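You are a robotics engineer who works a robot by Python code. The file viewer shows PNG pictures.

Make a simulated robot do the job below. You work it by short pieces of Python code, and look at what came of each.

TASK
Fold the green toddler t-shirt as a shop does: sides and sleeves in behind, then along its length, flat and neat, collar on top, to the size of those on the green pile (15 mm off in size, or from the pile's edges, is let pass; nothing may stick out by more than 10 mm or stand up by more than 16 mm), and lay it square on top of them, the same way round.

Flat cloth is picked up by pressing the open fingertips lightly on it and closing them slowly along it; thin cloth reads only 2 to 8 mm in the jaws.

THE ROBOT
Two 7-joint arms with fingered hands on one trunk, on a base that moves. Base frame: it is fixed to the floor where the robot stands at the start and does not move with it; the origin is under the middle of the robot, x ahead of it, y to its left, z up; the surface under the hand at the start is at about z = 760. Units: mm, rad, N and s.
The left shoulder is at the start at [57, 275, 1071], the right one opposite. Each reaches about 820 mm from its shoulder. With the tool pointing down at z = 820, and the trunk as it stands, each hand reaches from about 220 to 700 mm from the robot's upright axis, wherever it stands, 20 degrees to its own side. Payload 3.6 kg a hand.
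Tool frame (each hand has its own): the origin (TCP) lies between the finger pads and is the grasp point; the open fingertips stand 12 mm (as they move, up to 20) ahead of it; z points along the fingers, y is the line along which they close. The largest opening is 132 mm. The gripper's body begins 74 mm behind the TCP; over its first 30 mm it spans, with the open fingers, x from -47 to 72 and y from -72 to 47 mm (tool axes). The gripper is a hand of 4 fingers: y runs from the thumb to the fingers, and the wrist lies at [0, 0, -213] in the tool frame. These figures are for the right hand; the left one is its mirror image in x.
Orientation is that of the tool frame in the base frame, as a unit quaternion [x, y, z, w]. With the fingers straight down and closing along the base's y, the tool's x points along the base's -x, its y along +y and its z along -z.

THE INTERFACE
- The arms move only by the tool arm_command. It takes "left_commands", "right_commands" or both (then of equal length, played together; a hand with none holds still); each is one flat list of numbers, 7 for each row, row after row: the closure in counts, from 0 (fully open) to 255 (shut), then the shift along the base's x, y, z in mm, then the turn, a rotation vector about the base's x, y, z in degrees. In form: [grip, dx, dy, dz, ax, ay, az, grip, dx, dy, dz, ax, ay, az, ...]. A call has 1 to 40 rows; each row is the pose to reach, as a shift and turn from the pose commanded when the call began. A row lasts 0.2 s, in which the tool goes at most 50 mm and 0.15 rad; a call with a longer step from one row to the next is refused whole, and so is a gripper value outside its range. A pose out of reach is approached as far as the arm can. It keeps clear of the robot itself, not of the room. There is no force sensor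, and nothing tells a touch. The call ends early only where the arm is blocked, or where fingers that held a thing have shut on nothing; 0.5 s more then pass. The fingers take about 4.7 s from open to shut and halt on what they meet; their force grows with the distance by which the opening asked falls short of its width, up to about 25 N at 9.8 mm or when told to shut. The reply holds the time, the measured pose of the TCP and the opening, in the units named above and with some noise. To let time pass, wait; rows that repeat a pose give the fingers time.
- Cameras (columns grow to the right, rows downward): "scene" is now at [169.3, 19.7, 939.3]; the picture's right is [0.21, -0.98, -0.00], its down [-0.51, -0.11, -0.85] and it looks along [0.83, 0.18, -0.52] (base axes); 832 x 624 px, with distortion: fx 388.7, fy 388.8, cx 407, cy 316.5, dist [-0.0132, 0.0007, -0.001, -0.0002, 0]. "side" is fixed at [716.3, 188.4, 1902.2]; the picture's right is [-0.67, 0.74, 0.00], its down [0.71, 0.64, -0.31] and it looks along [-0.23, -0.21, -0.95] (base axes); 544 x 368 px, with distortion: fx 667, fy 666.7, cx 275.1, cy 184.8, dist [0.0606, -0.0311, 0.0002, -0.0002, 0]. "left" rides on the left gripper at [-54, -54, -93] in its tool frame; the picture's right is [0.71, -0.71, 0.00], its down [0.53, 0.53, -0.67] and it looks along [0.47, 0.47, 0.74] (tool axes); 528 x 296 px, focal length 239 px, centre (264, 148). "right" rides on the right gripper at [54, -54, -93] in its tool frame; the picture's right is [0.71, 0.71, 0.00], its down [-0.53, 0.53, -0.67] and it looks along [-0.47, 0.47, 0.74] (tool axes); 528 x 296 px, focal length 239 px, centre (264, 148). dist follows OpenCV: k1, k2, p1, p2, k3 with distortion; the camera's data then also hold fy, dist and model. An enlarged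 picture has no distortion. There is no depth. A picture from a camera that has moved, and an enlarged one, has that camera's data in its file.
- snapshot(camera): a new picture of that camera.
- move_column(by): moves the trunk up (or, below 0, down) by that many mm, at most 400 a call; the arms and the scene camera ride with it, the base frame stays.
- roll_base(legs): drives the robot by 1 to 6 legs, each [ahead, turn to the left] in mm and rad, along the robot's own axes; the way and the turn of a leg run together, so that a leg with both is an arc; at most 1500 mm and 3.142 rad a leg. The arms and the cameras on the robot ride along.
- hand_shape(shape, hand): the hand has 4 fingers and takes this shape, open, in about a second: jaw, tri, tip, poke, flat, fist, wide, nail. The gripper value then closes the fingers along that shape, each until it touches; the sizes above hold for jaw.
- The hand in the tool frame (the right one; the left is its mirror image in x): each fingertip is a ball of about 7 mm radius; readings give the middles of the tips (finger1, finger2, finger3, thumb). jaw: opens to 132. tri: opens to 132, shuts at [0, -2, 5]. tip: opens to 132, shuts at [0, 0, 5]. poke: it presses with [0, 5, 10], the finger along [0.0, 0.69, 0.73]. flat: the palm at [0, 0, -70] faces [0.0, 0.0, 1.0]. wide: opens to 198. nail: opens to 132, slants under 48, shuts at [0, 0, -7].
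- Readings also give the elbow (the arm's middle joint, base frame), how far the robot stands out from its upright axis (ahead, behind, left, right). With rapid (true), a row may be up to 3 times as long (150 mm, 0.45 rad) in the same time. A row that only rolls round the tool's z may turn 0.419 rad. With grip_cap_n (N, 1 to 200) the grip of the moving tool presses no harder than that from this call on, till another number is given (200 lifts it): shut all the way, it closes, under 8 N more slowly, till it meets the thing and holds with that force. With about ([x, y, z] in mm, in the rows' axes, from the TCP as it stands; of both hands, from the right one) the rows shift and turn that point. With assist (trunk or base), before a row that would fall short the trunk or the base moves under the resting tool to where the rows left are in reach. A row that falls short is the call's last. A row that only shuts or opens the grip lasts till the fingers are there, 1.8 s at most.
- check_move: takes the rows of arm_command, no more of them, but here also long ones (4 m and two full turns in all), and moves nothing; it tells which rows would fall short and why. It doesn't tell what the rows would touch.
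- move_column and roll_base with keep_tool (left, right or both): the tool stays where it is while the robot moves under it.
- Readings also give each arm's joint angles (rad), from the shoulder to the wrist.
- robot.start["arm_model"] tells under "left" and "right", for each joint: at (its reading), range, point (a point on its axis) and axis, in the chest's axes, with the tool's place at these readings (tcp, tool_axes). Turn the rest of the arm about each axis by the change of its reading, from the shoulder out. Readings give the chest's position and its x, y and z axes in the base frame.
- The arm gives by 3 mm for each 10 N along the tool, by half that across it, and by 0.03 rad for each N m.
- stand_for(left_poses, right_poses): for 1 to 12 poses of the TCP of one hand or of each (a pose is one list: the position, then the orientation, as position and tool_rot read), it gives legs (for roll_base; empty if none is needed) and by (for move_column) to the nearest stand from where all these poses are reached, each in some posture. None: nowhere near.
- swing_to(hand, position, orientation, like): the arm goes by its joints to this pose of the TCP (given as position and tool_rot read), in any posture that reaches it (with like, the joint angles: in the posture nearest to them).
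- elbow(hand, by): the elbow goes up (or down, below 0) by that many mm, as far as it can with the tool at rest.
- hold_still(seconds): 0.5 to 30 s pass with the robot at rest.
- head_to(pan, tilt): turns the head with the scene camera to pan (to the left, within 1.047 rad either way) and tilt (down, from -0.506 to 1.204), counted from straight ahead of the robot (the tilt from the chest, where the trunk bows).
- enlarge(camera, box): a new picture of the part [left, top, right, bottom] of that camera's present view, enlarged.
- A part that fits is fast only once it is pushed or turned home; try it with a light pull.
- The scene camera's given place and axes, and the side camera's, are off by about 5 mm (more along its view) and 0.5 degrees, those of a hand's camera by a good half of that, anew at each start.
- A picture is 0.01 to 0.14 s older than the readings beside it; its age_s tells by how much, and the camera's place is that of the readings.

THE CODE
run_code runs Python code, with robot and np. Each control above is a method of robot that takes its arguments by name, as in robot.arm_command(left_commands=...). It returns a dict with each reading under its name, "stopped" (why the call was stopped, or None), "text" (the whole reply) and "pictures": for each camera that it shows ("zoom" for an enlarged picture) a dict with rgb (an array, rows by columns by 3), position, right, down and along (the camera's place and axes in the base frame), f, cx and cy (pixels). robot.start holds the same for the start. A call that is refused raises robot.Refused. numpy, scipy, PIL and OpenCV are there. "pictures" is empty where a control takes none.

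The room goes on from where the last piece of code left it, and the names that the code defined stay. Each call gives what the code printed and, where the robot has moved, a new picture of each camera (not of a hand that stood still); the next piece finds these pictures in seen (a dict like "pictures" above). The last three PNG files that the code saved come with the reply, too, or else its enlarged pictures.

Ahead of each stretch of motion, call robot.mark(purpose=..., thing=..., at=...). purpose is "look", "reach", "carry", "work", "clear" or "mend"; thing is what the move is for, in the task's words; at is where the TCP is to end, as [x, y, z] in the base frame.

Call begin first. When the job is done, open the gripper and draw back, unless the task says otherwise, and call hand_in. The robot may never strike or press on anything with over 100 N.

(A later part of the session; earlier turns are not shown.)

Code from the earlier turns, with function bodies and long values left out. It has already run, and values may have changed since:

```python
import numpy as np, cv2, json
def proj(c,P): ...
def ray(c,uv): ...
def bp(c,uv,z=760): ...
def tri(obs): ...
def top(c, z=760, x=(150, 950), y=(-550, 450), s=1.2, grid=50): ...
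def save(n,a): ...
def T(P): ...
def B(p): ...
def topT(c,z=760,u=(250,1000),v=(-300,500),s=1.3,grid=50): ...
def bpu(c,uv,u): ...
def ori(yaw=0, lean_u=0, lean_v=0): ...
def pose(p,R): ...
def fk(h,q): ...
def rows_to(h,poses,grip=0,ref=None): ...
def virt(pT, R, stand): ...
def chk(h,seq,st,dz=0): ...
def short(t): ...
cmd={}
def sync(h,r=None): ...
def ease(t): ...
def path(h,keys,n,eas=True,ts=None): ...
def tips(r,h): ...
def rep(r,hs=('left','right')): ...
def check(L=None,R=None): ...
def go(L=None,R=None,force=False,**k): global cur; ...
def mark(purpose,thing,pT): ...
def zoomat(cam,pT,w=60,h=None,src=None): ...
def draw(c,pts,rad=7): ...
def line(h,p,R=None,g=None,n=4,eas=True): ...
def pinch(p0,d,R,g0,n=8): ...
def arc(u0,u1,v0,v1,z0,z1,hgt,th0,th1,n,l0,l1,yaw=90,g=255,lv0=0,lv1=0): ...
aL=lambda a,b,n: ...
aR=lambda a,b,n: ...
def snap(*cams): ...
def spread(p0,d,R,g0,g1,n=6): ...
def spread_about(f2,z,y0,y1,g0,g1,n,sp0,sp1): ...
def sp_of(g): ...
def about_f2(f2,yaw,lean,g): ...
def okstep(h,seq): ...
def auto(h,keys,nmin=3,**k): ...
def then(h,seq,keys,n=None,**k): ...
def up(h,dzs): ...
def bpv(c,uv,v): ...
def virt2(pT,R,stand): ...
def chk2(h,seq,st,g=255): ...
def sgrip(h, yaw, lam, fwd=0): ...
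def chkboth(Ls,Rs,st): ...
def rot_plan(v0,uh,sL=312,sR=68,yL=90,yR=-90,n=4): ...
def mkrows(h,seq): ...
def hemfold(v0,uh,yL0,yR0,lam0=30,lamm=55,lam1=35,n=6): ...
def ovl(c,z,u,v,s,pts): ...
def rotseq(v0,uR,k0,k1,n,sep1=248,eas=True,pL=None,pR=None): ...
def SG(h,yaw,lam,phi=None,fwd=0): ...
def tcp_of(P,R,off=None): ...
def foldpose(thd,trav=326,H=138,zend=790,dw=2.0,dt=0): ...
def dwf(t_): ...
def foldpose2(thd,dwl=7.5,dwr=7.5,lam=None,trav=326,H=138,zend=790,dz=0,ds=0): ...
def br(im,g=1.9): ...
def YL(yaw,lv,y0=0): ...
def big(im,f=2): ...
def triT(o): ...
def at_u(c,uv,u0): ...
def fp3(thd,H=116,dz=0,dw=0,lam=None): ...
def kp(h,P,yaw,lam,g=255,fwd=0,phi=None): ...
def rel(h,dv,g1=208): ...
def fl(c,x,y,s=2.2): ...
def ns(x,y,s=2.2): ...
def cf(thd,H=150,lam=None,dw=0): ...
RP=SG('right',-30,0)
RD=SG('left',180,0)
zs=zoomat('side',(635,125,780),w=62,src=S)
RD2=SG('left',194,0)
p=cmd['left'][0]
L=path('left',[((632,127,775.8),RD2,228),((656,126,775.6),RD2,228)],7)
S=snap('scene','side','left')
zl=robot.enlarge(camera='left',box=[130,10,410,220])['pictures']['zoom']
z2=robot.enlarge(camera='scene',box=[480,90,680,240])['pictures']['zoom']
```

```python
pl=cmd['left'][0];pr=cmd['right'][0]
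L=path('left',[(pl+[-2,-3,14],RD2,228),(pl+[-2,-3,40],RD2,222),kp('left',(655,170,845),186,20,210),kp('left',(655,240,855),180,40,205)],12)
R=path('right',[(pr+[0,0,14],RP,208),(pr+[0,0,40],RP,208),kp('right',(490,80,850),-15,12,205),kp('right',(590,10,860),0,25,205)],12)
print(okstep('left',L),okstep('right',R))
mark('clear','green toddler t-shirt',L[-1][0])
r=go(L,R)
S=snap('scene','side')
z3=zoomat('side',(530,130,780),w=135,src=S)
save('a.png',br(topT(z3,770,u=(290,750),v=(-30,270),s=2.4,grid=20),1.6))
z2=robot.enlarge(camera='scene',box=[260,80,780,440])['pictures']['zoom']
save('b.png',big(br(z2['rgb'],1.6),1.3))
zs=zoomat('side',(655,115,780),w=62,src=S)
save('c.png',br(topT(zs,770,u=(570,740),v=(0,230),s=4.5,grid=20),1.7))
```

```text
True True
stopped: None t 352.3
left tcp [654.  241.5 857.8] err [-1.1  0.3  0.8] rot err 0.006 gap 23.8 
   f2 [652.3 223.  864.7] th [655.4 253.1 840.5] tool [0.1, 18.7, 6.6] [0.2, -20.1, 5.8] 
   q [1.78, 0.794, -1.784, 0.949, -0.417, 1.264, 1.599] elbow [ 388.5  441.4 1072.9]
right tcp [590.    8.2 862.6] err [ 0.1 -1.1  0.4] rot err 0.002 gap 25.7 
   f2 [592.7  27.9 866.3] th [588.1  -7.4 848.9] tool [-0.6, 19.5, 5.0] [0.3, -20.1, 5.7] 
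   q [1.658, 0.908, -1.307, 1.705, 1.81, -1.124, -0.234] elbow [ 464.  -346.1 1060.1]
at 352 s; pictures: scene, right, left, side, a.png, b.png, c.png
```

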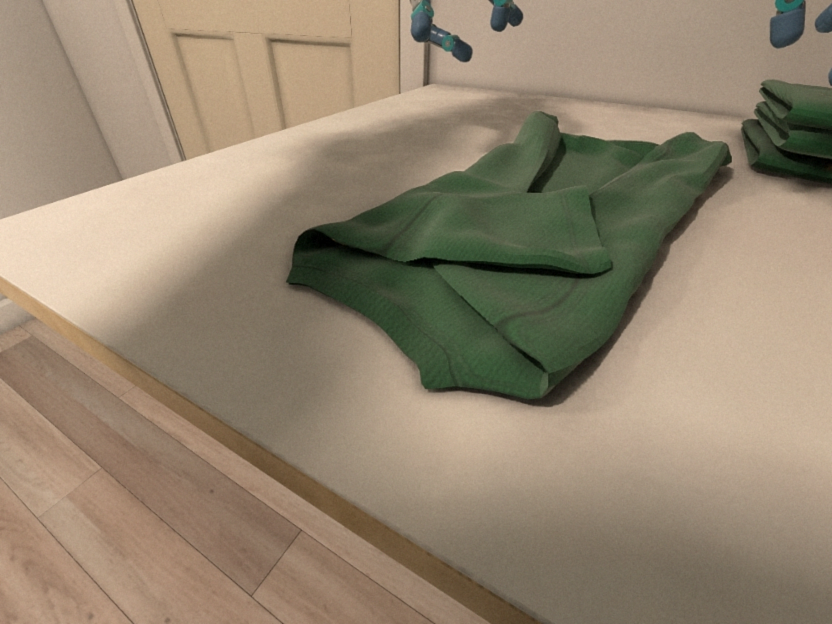

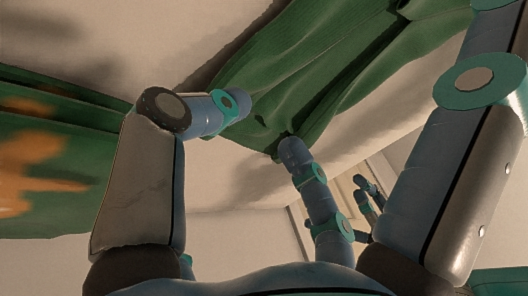

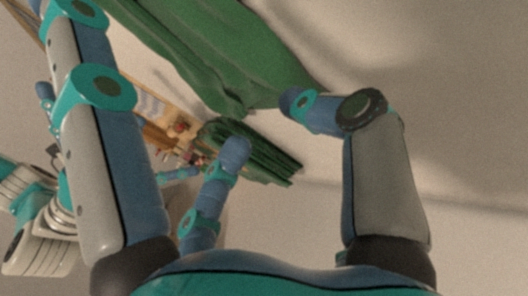

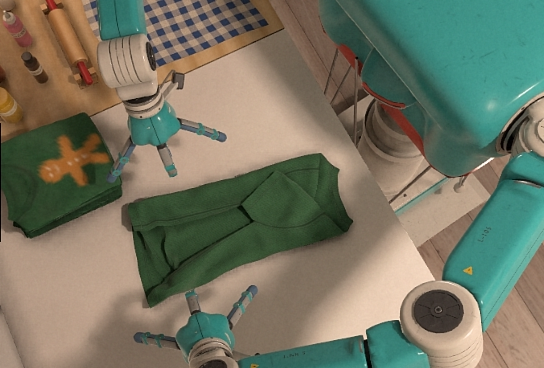

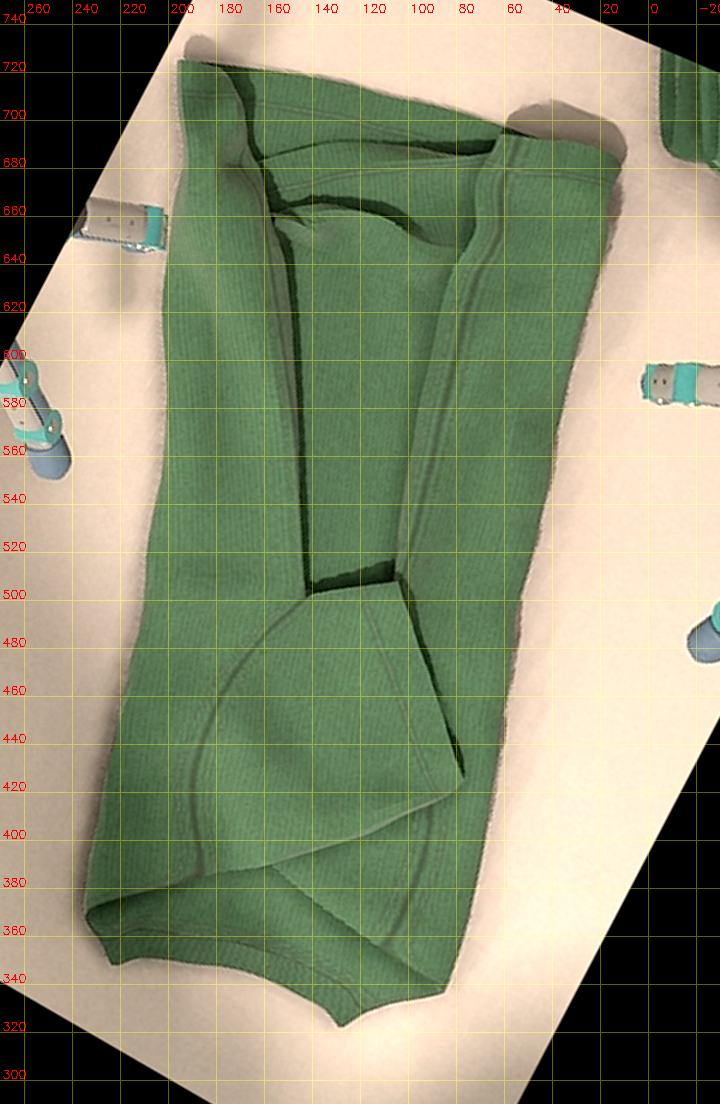

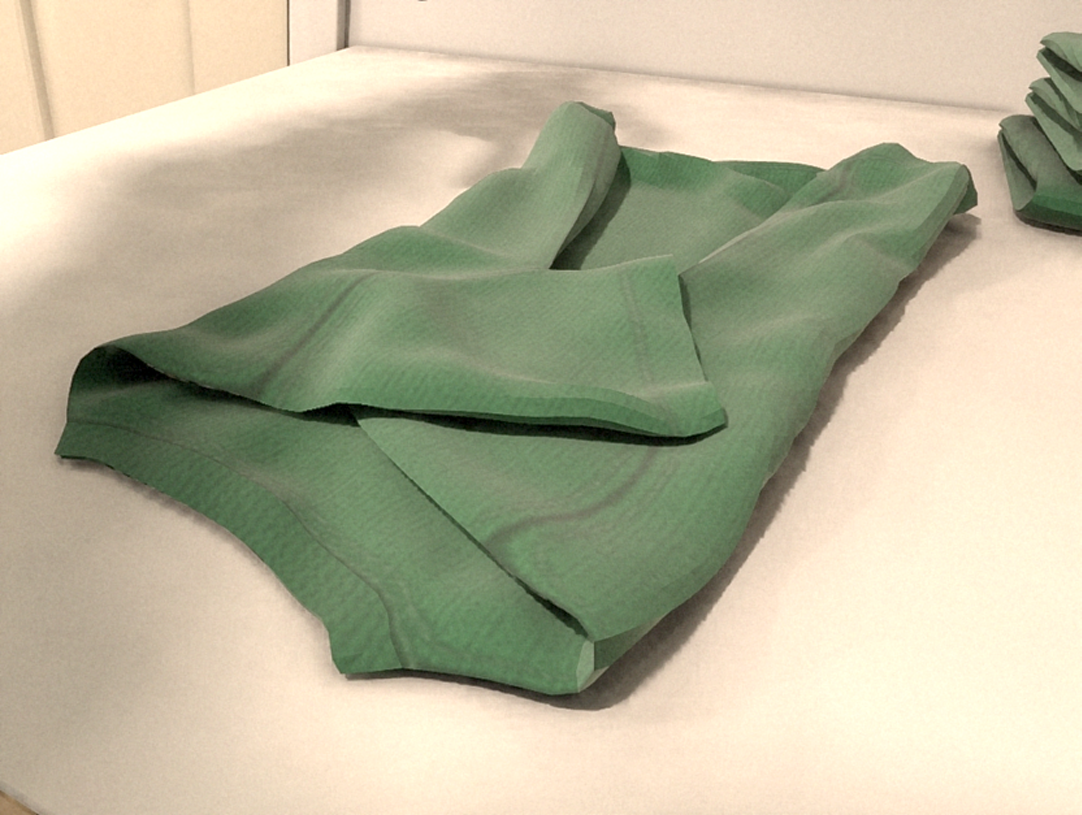

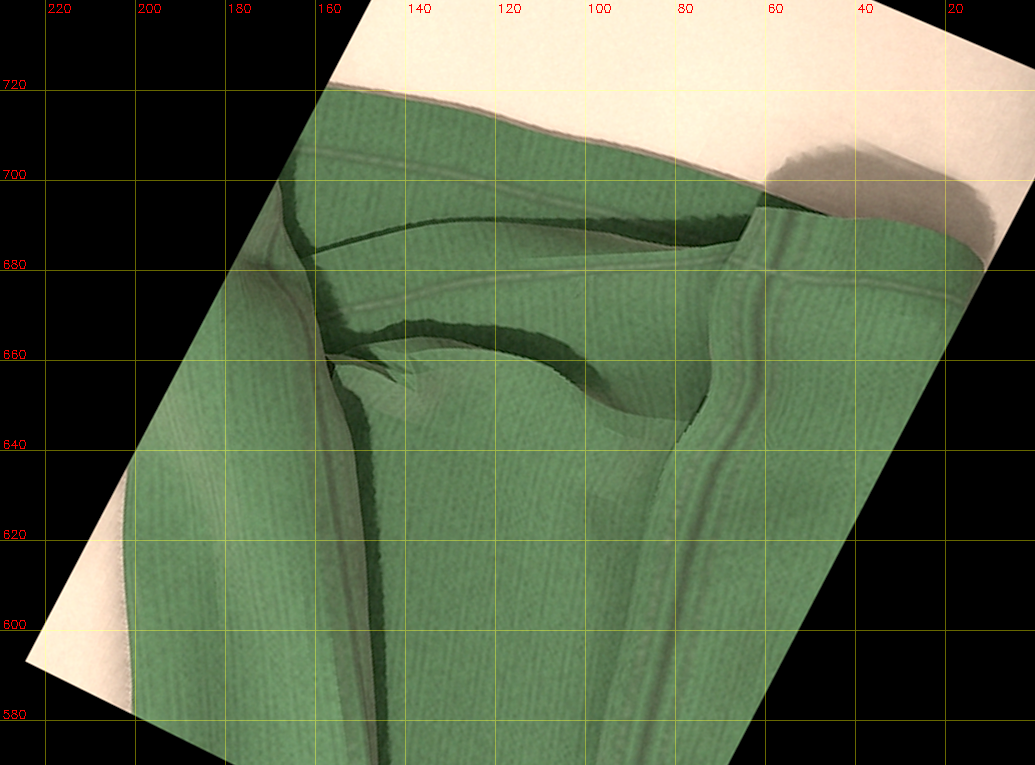

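```python
RD=SG('left',180,0,-8)
L=path('left',[kp('left',(520,205,865),180,20,225),((385,154,825),RD,232),((368,151,795),RD,232),((368,151,776),RD,232)],14)
L+=[(np.array((368,151,772.8)),RD,232)]*2
L2=then('left',L,[((328,147,772.8),RD,232)],7)
print(okstep('left',L2),check(L2))
mark('mend','green toddler t-shirt',L2[-1][0])
r=go(L)
print(tips(r,'left'))
```

```text
True every row is in reach
stopped: None t 355.8
left tcp [366.9 150.5 773.6] err [-1.1 -0.5  0.8] rot err 0.004 gap 12.5 
   f2 [365.9 138.1 768.3] th [368.4 162.6 768.8] tool [0.8, 12.4, 5.3] [-0.2, -12.2, 4.8] 
   q [2.531, 0.436, -2.302, 2.274, -1.047, 0.407, 2.915] elbow [ 329.7  276.8 1247.1]
[[272.2 163.8 782.3]
 [365.9 138.1 768.3]
 [458.5 137.2 780.3]
 [368.4 162.6 768.8]]
at 356 s; pictures: scene, left, side
```

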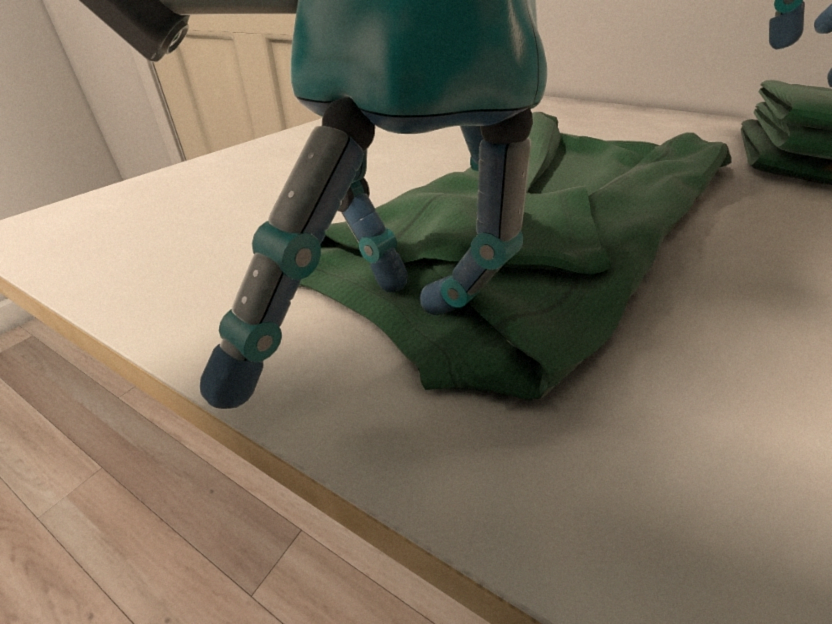

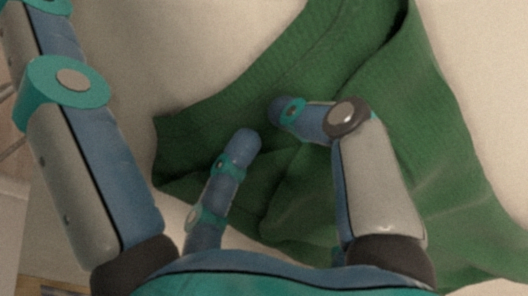

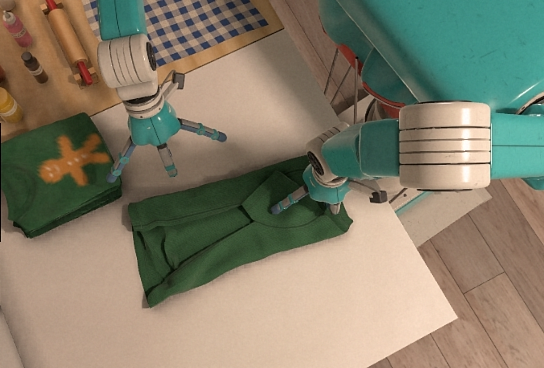

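```python
L=[(np.array((368,151,771.3)),RD,232),(np.array((368,151,770.2)),RD,232)]
r=go(L)
z2=robot.enlarge(camera='scene',box=[340,230,520,365])['pictures']['zoom']
save('b.png',br(z2['rgb'],2.2))
```

```text
stopped: None t 356.7
left tcp [366.8 150.2 773.2] err [-1.2 -0.8  3. ] rot err 0.003 gap 12.1 
   f2 [365.9 137.8 767.9] th [368.8 160.6 768.9] tool [0.8, 12.4, 5.3] [0.5, -10.6, 4.3] 
   q [2.532, 0.431, -2.304, 2.272, -1.047, 0.405, 2.916] elbow [ 329.2  275.6 1247. ]
at 357 s; pictures: scene, side, b.png
```

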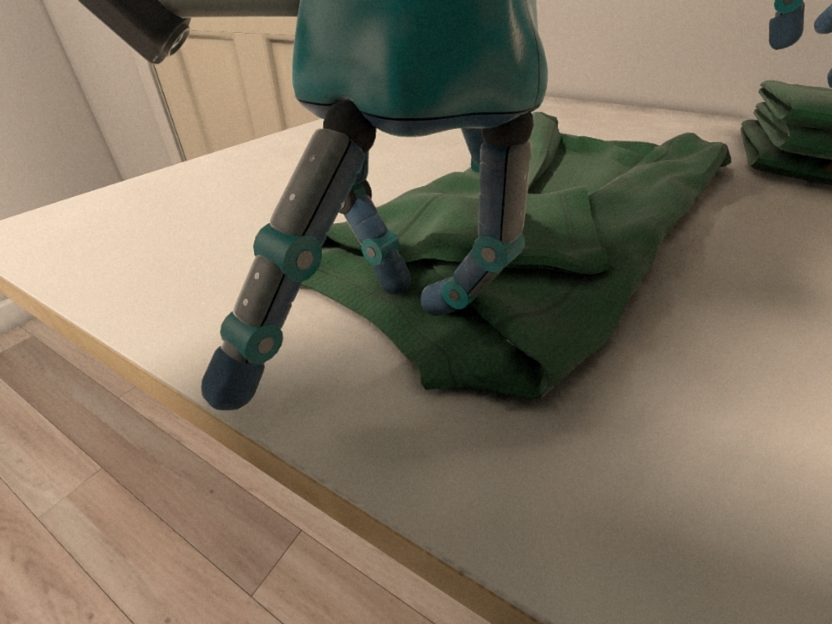

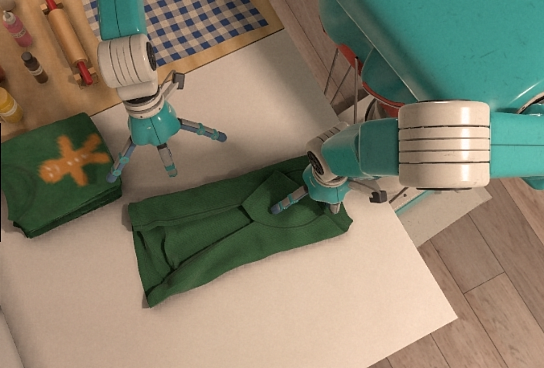

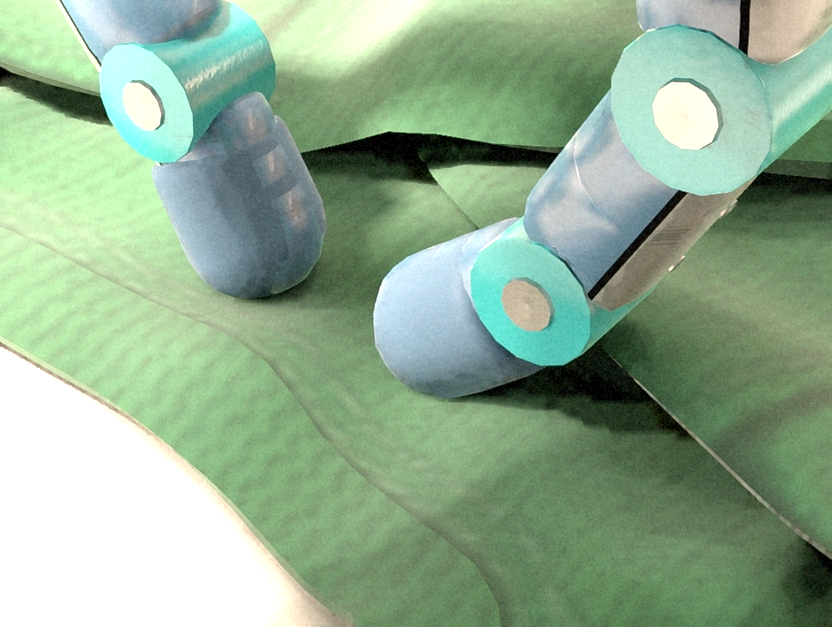

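```python
cmd['left']=(cmd['left'][0],RD,232)
L=[(np.array((367,151,771.3)),RD,232)]
L=then('left',L,[((328,147,771.3),RD,232)],7)
L+=[(np.array((328,147,777)),RD,232),(np.array((328,148,795)),RD,232)]
L=then('left',L,[((345,160,835),RD,225),kp('left',(480,215,865),180,25,210),kp('left',(615,240,855),180,40,205)],13)
print(okstep('left',L))
r=go(L)
S=snap('scene','side','right')
z3=zoomat('side',(490,130,780),w=135,src=S)
save('a.png',br(topT(z3,770,u=(260,720),v=(-30,270),s=2.4,grid=20),1.6))
z2=robot.enlarge(camera='scene',box=[460,80,780,320])['pictures']['zoom']
save('b.png',big(br(z2['rgb'],1.6),1.3))
zs=zoomat('side',(625,118,780),w=70,src=S)
save('c.png',br(topT(zs,770,u=(530,700),v=(0,230),s=4.5,grid=20),1.7))
```

```text
True
stopped: None t 361.9
left tcp [613.8 240.9 857.7] err [-1.4 -0.3  0.7] rot err 0.006 gap 25.0 
   f2 [611.5 223.4 865.8] th [614.8 252.2 841.4] tool [-0.3, 18.8, 5.1] [-0.2, -19.1, 5.3] 
   q [1.88, 0.923, -1.927, 1.25, -0.337, 1.103, 1.592] elbow [ 364.6  468.7 1105. ]
at 362 s; pictures: scene, left, side, a.png, b.png, c.png
```

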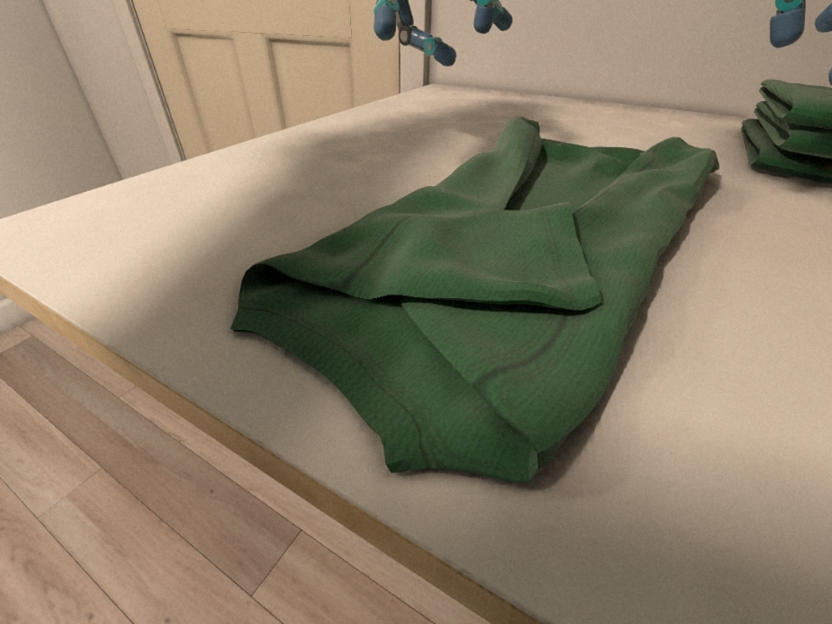

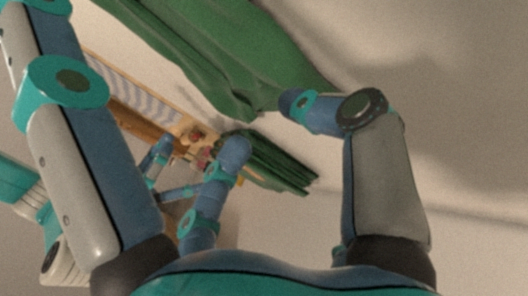

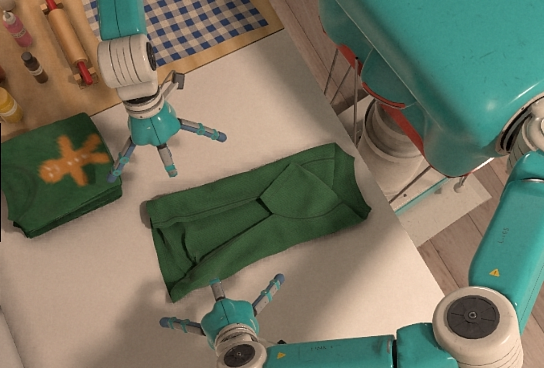

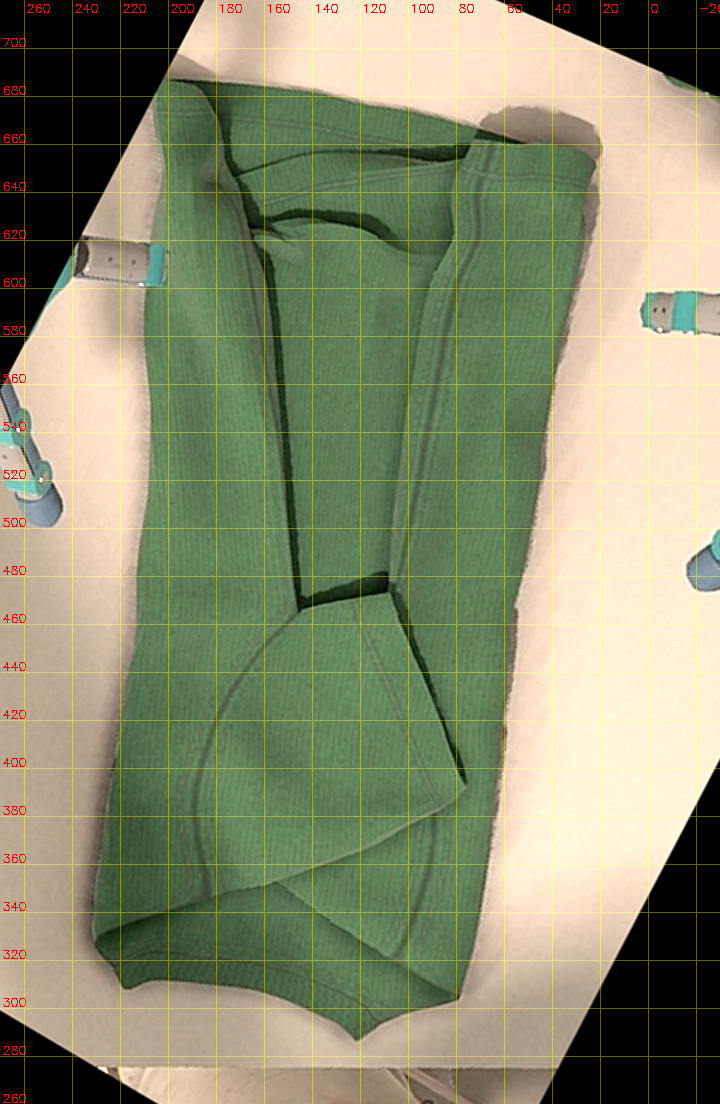

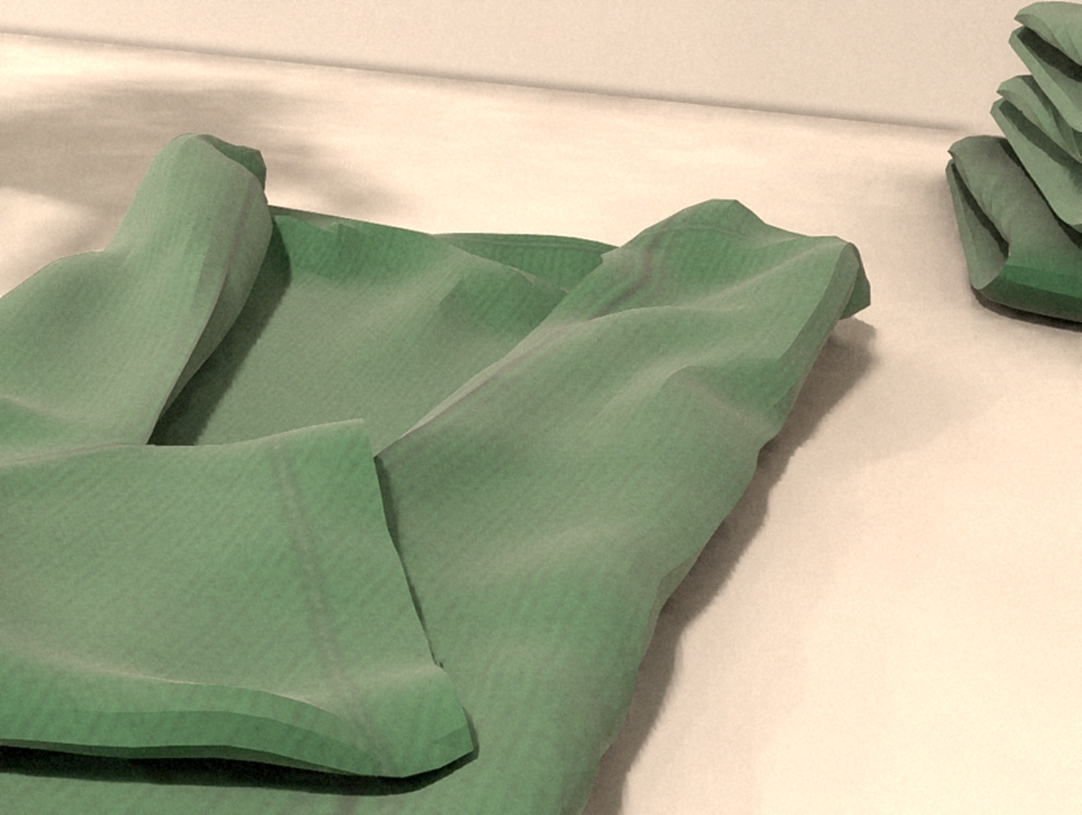

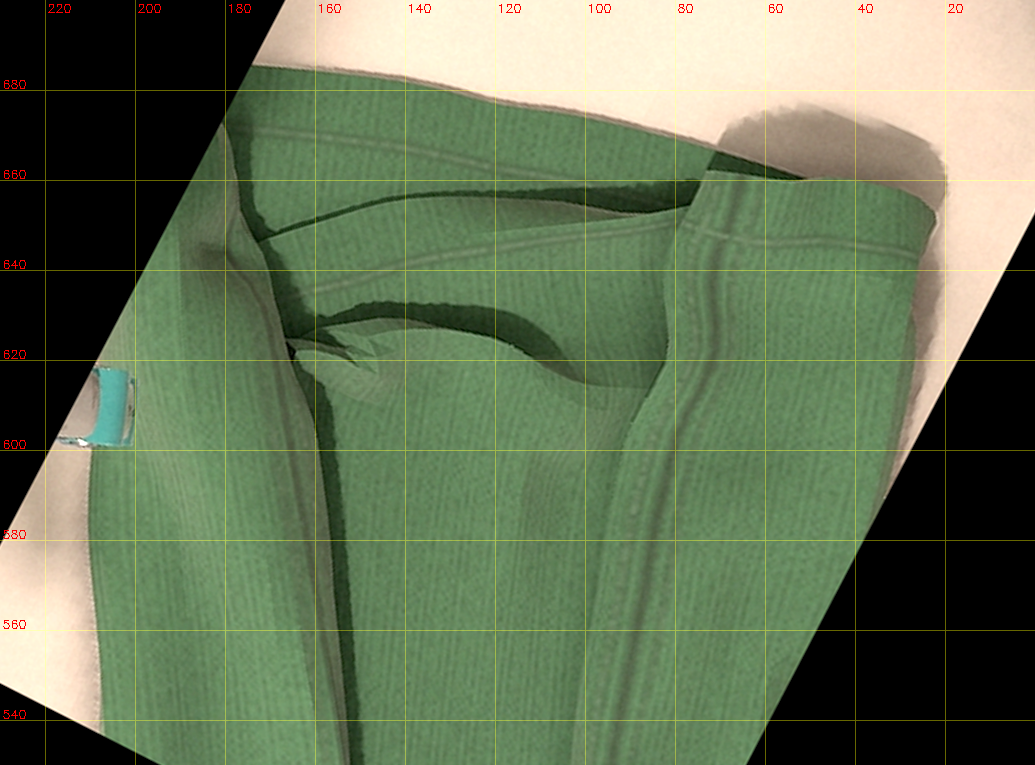

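```python
RP=SG('right',-30,0)
L=path('left',[kp('left',(635,170,840),186,18,225),((644,134,800),RD2,232),((644,134,777),RD2,232)],13)
R=path('right',[((500,90,845),SG('right',-20,10),250),((445,126,800),RP,255),((445,126,780),RP,255)],13)
L+=[(np.array((644,134,774)),RD2,232),(np.array((644,134,772.8)),RD2,232)];R+=[(np.array((445,126,777)),RP,255),(np.array((445,126,775.3)),RP,255)]
print(okstep('left',L),okstep('right',R))
mark('mend','green toddler t-shirt (pleat in the back)',L[-1][0])
r=go(L,R)
print(tips(r,'right'))
zl=robot.enlarge(camera='left',box=[130,10,410,220])['pictures']['zoom']
save('a.png',br(topT(zl,766,u=(570,730),v=(60,220),s=6,grid=20),2.3))
```

```text
True True
stopped: None t 365.3
left tcp [642.6 134.  775. ] err [-1.4  0.   2.2] rot err 0.005 gap 13.3 
   f2 [644.9 121.2 769.4] th [640.3 145.8 770.3] tool [0.4, 13.0, 5.6] [-0.7, -12.0, 4.7] 
   q [2.047, 0.265, -2.227, 0.955, -0.632, 1.093, 2.307] elbow [ 410.9  270.6 1100. ]
right tcp [444.4 125.4 777. ] err [-0.6 -0.6  1.7] rot err 0.005 gap 0.0 
   f2 [447.1 129.  773.3] th [443.4 124.6 774. ] tool [-0.1, 4.5, 3.7] [0.4, -1.3, 3.0] 
   q [1.888, 0.314, -1.562, 1.627, 1.754, -1.272, 0.817] elbow [ 469.3 -152.  1070.9]
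[[375.4 175.2 776.7]
 [447.1 129.  773.3]
 [513.7  75.7 777.7]
 [443.4 124.6 774. ]]
at 365 s; pictures: scene, right, left, side, a.png
```

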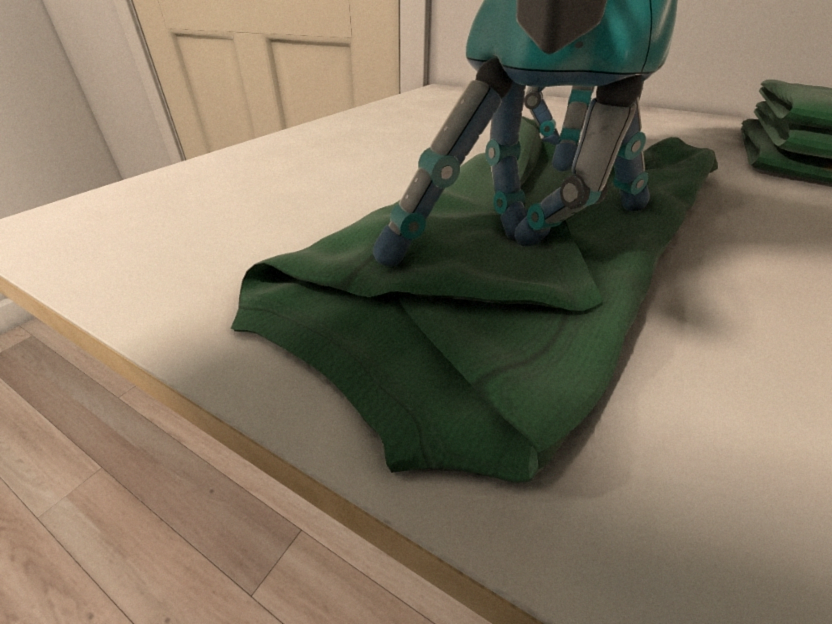

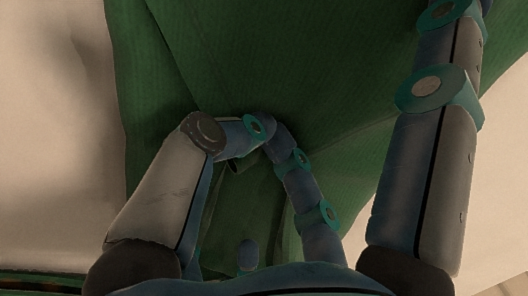

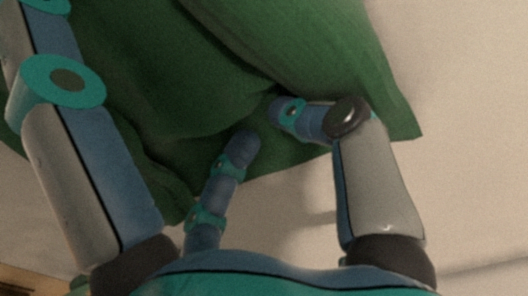

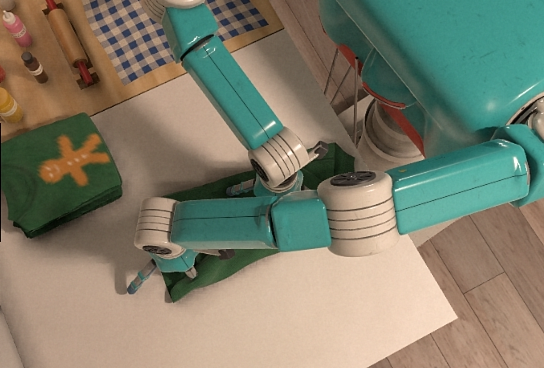

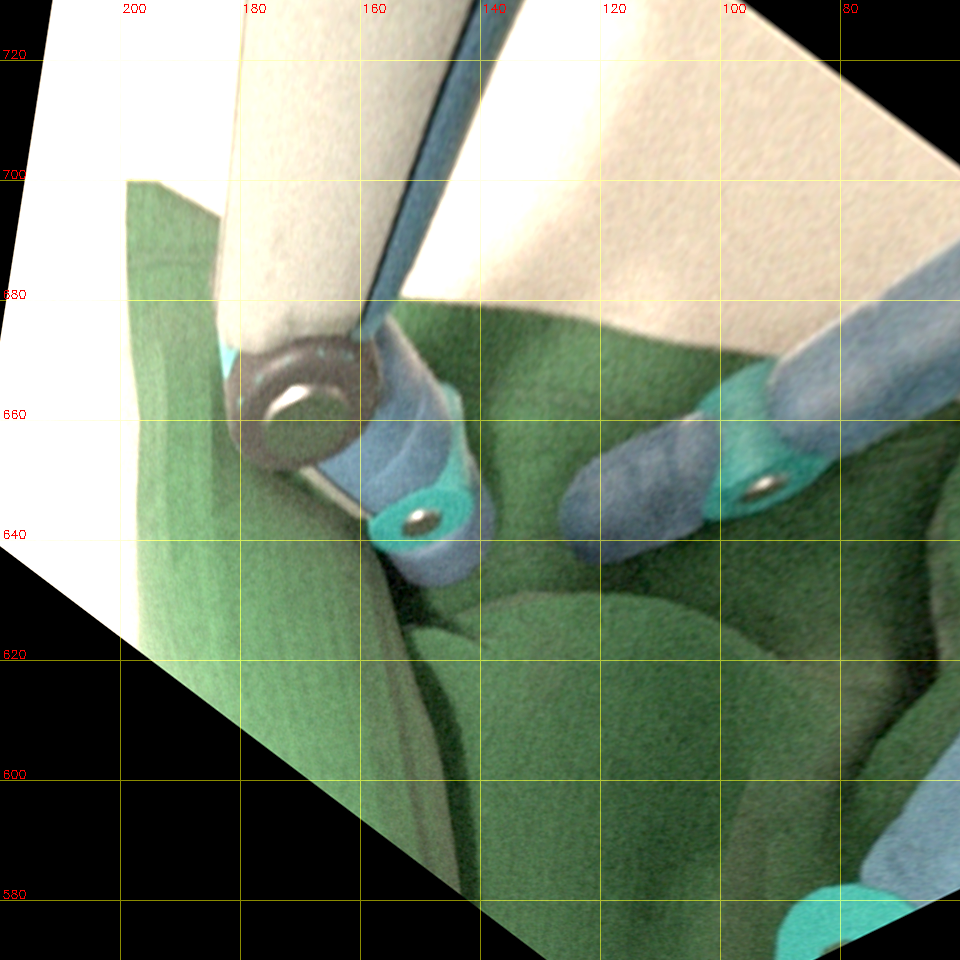

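```python
R=[(np.array((445,126,773.8)),RP,255)]+[(np.array((445,126,772.8)),RP,255)]*5
L=[(np.array((644,134,773.2)),RD2,232)]*2
L=then('left',L,[((660,132.5,773.2),RD2,232)],4)
r=go(L,R)
zl=robot.enlarge(camera='left',box=[130,10,410,220])['pictures']['zoom']
save('a.png',br(topT(zl,766,u=(570,730),v=(60,220),s=6,grid=20),2.3))
```

```text
stopped: None t 367.1
left tcp [658.2 132.9 775.4] err [-1.8  0.4  2.2] rot err 0.003 gap 11.7 
   f2 [659.6 120.5 770.4] th [655.9 144.6 770.7] tool [-0.3, 12.4, 5.0] [-0.7, -12.0, 4.7] 
   q [1.998, 0.216, -2.215, 0.798, -0.627, 1.169, 2.255] elbow [ 414.4  260.9 1080. ]
right tcp [444.7 125.6 776.6] err [-0.3 -0.4  3.8] rot err 0.005 gap 0.0 
   f2 [446.7 128.  771.7] th [443.7 124.5 772.7] tool [-0.2, 3.1, 4.9] [0.2, -1.5, 3.9] 
   q [1.887, 0.314, -1.562, 1.627, 1.752, -1.271, 0.815] elbow [ 469.5 -152.5 1070. ]
at 367 s; pictures: scene, left, side, a.png
```

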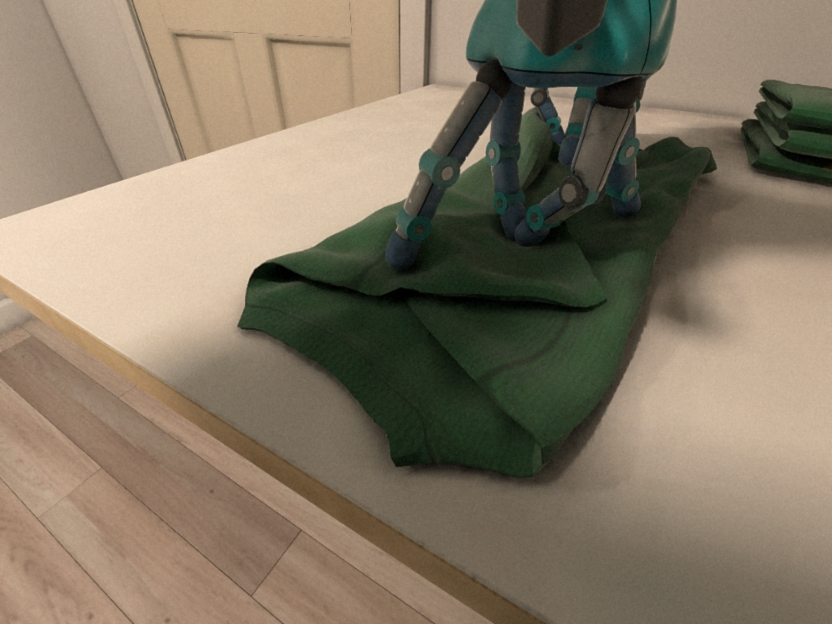

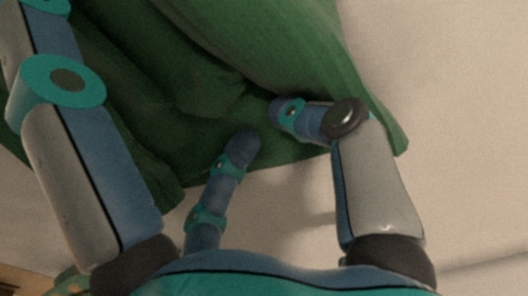

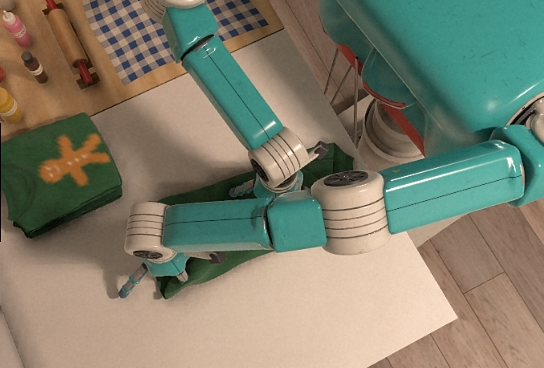

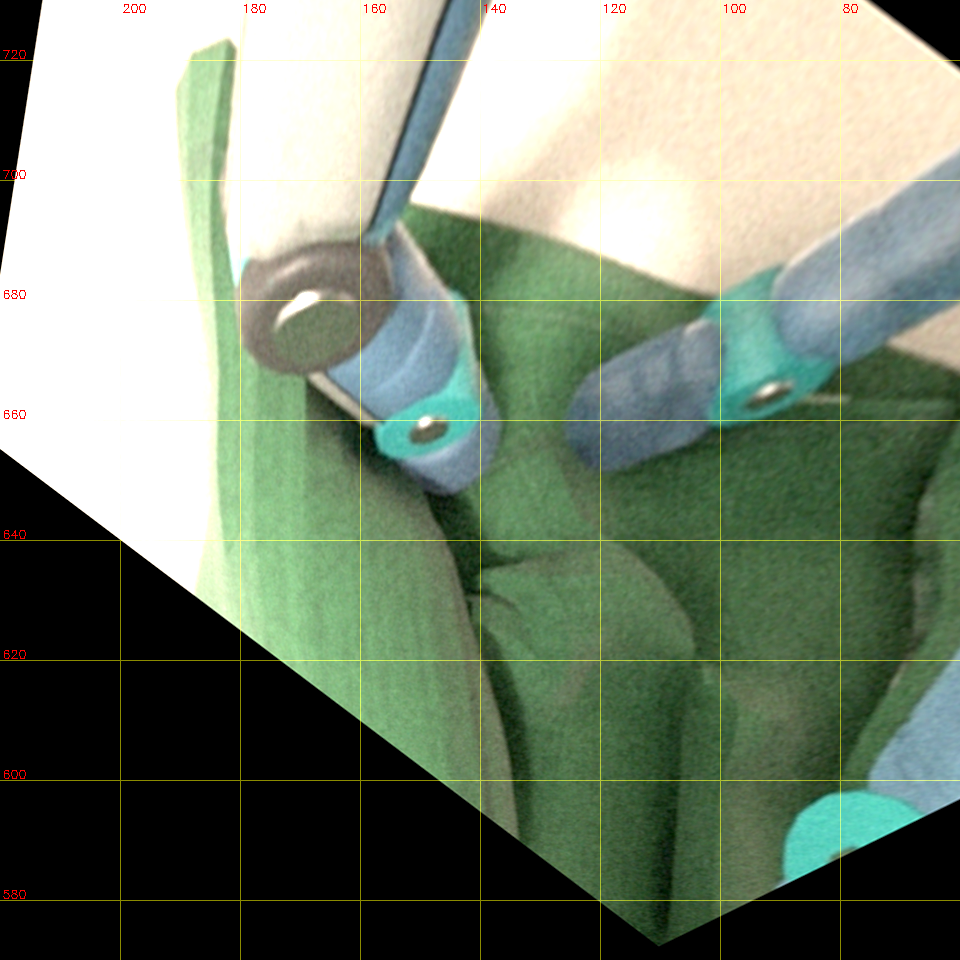

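```python
L=[(np.array((661,132.4,773.8)),RD2,232),(np.array((663,132.2,774.2)),RD2,232),(np.array((665,132,774.4)),RD2,232),(np.array((667,131.8,774.4)),RD2,232)]
r=go(L)
zl=robot.enlarge(camera='left',box=[130,10,410,220])['pictures']['zoom']
save('a.png',br(topT(zl,766,u=(570,730),v=(60,220),s=6,grid=20),2.3))
```

```text
stopped: None t 368.6
left tcp [665.4 131.5 775.6] err [-1.6 -0.3  1.2] rot err 0.003 gap 12.9 
   f2 [666.7 118.2 770.1] th [663.1 143.2 770.9] tool [-0.6, 13.3, 5.5] [-0.7, -12.0, 4.7] 
   q [1.974, 0.19, -2.21, 0.717, -0.623, 1.206, 2.229] elbow [ 415.5  255.3 1070. ]
at 369 s; pictures: scene, left, side, a.png
```

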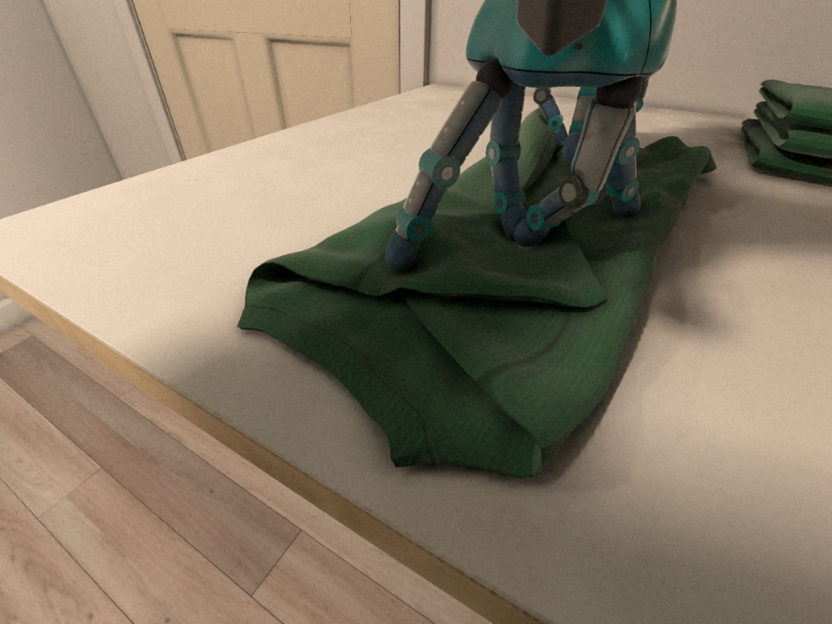

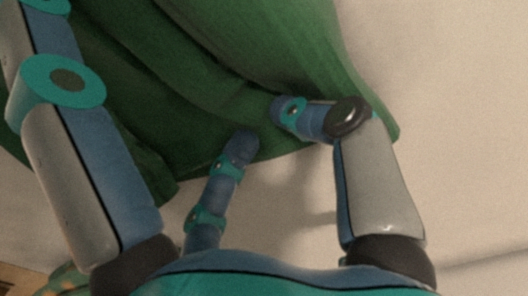

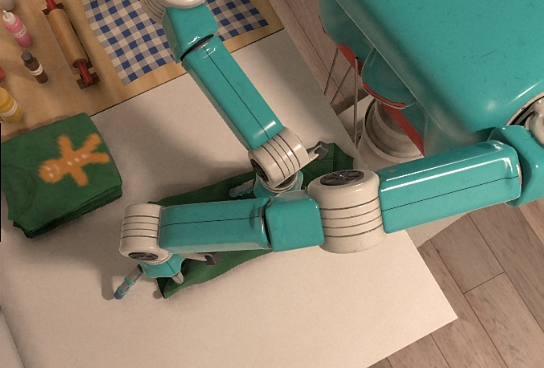

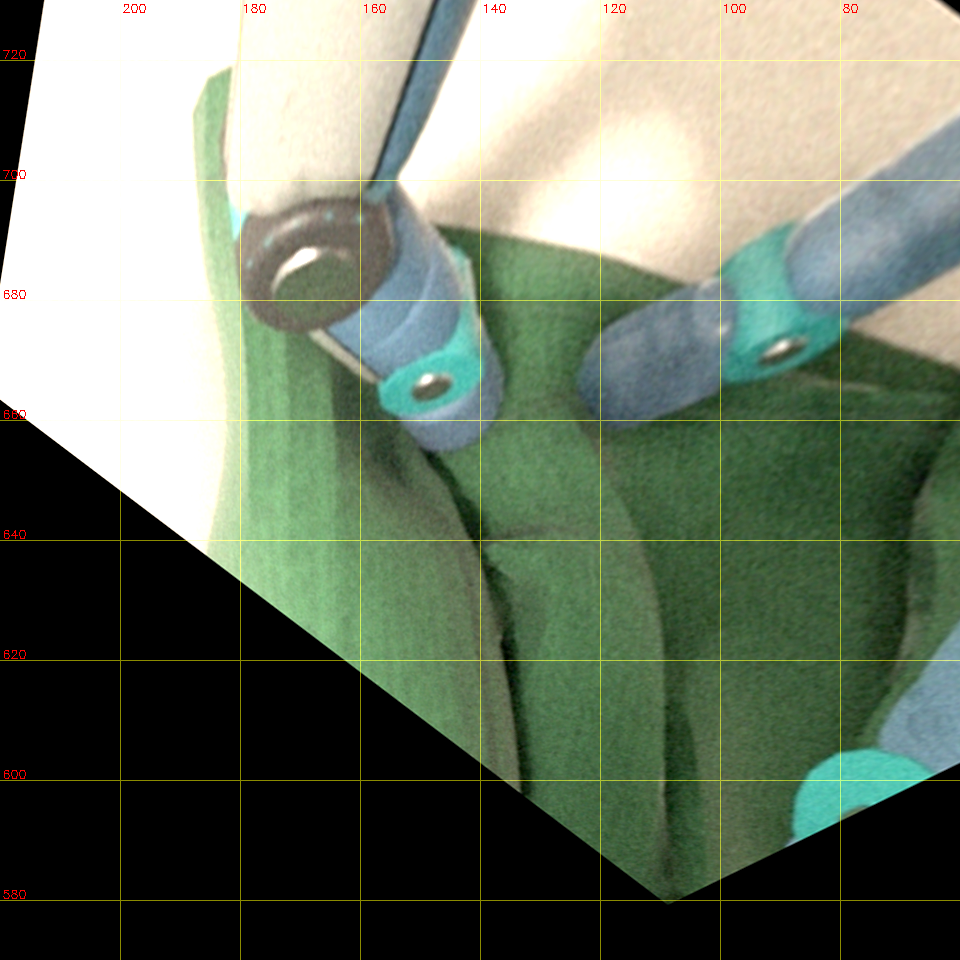

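```python
L=[(np.array(p),RD2,232) for p in [(669.5,131.6,774.5),(672,131.4,774.6),(674.5,131.2,774.7),(676,131,775.2),(676,131,777),(675,130,788),(672,130,806)]]
pr=cmd['right'][0]
R=[cmd['right']]*5+[(pr+[0,0,7],RP,255),(pr+[0,0,24],RP,255)]
L=then('left',L,[kp('left',(660,165,845),186,20,215),kp('left',(635,235,855),180,38,200)],11)
R=then('right',R,[(pr+[5,-3,55],RP,245),kp('right',(520,70,855),-15,12,220),kp('right',(620,25,850),0,20,205)],11)
print(okstep('left',L),okstep('right',R))
r=go(L,R)
def hemview(u0=530):
    global S,zs
    S=snap('scene','side','right','left')
    z3=zoomat('side',(490,130,780),w=135,src=S)
    save('a.png',br(topT(z3,770,u=(260,720),v=(-30,270),s=2.4,grid=20),1.6))
    z2=robot.enlarge(camera='scene',box=[460,80,780,320])['pictures']['zoom']
    save('b.png',big(br(z2['rgb'],1.6),1.3))
    zs=zoomat('side',(625,122,780),w=74,src=S)
    save('c.png',br(topT(zs,770,u=(u0,u0+170),v=(0,230),s=4.5,grid=20),1.7))
hemview()
```

```text
True True
stopped: None t 372.8
left tcp [633.5 236.4 857.4] err [-1.6  0.2  0.4] rot err 0.005 gap 27.3 
   f2 [631.4 216.4 865.7] th [634.5 249.3 841.4] tool [-0.1, 20.9, 5.9] [-0.3, -20.0, 4.6] 
   q [1.843, 0.855, -1.861, 1.124, -0.403, 1.168, 1.634] elbow [ 377.7  453.3 1093. ]
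right tcp [619.8  23.8 852.4] err [-0.1 -0.7  0.1] rot err 0.005 gap 26.1 
   f2 [622.   42.8 854.1] th [618.5   7.5 841.1] tool [-0.2, 18.6, 4.9] [-0.4, -19.2, 5.1] 
   q [1.693, 0.771, -1.339, 1.492, 1.812, -1.215, -0.305] elbow [ 476.1 -304.2 1058. ]
at 373 s; pictures: scene, right, left, side, a.png, b.png, c.png
```

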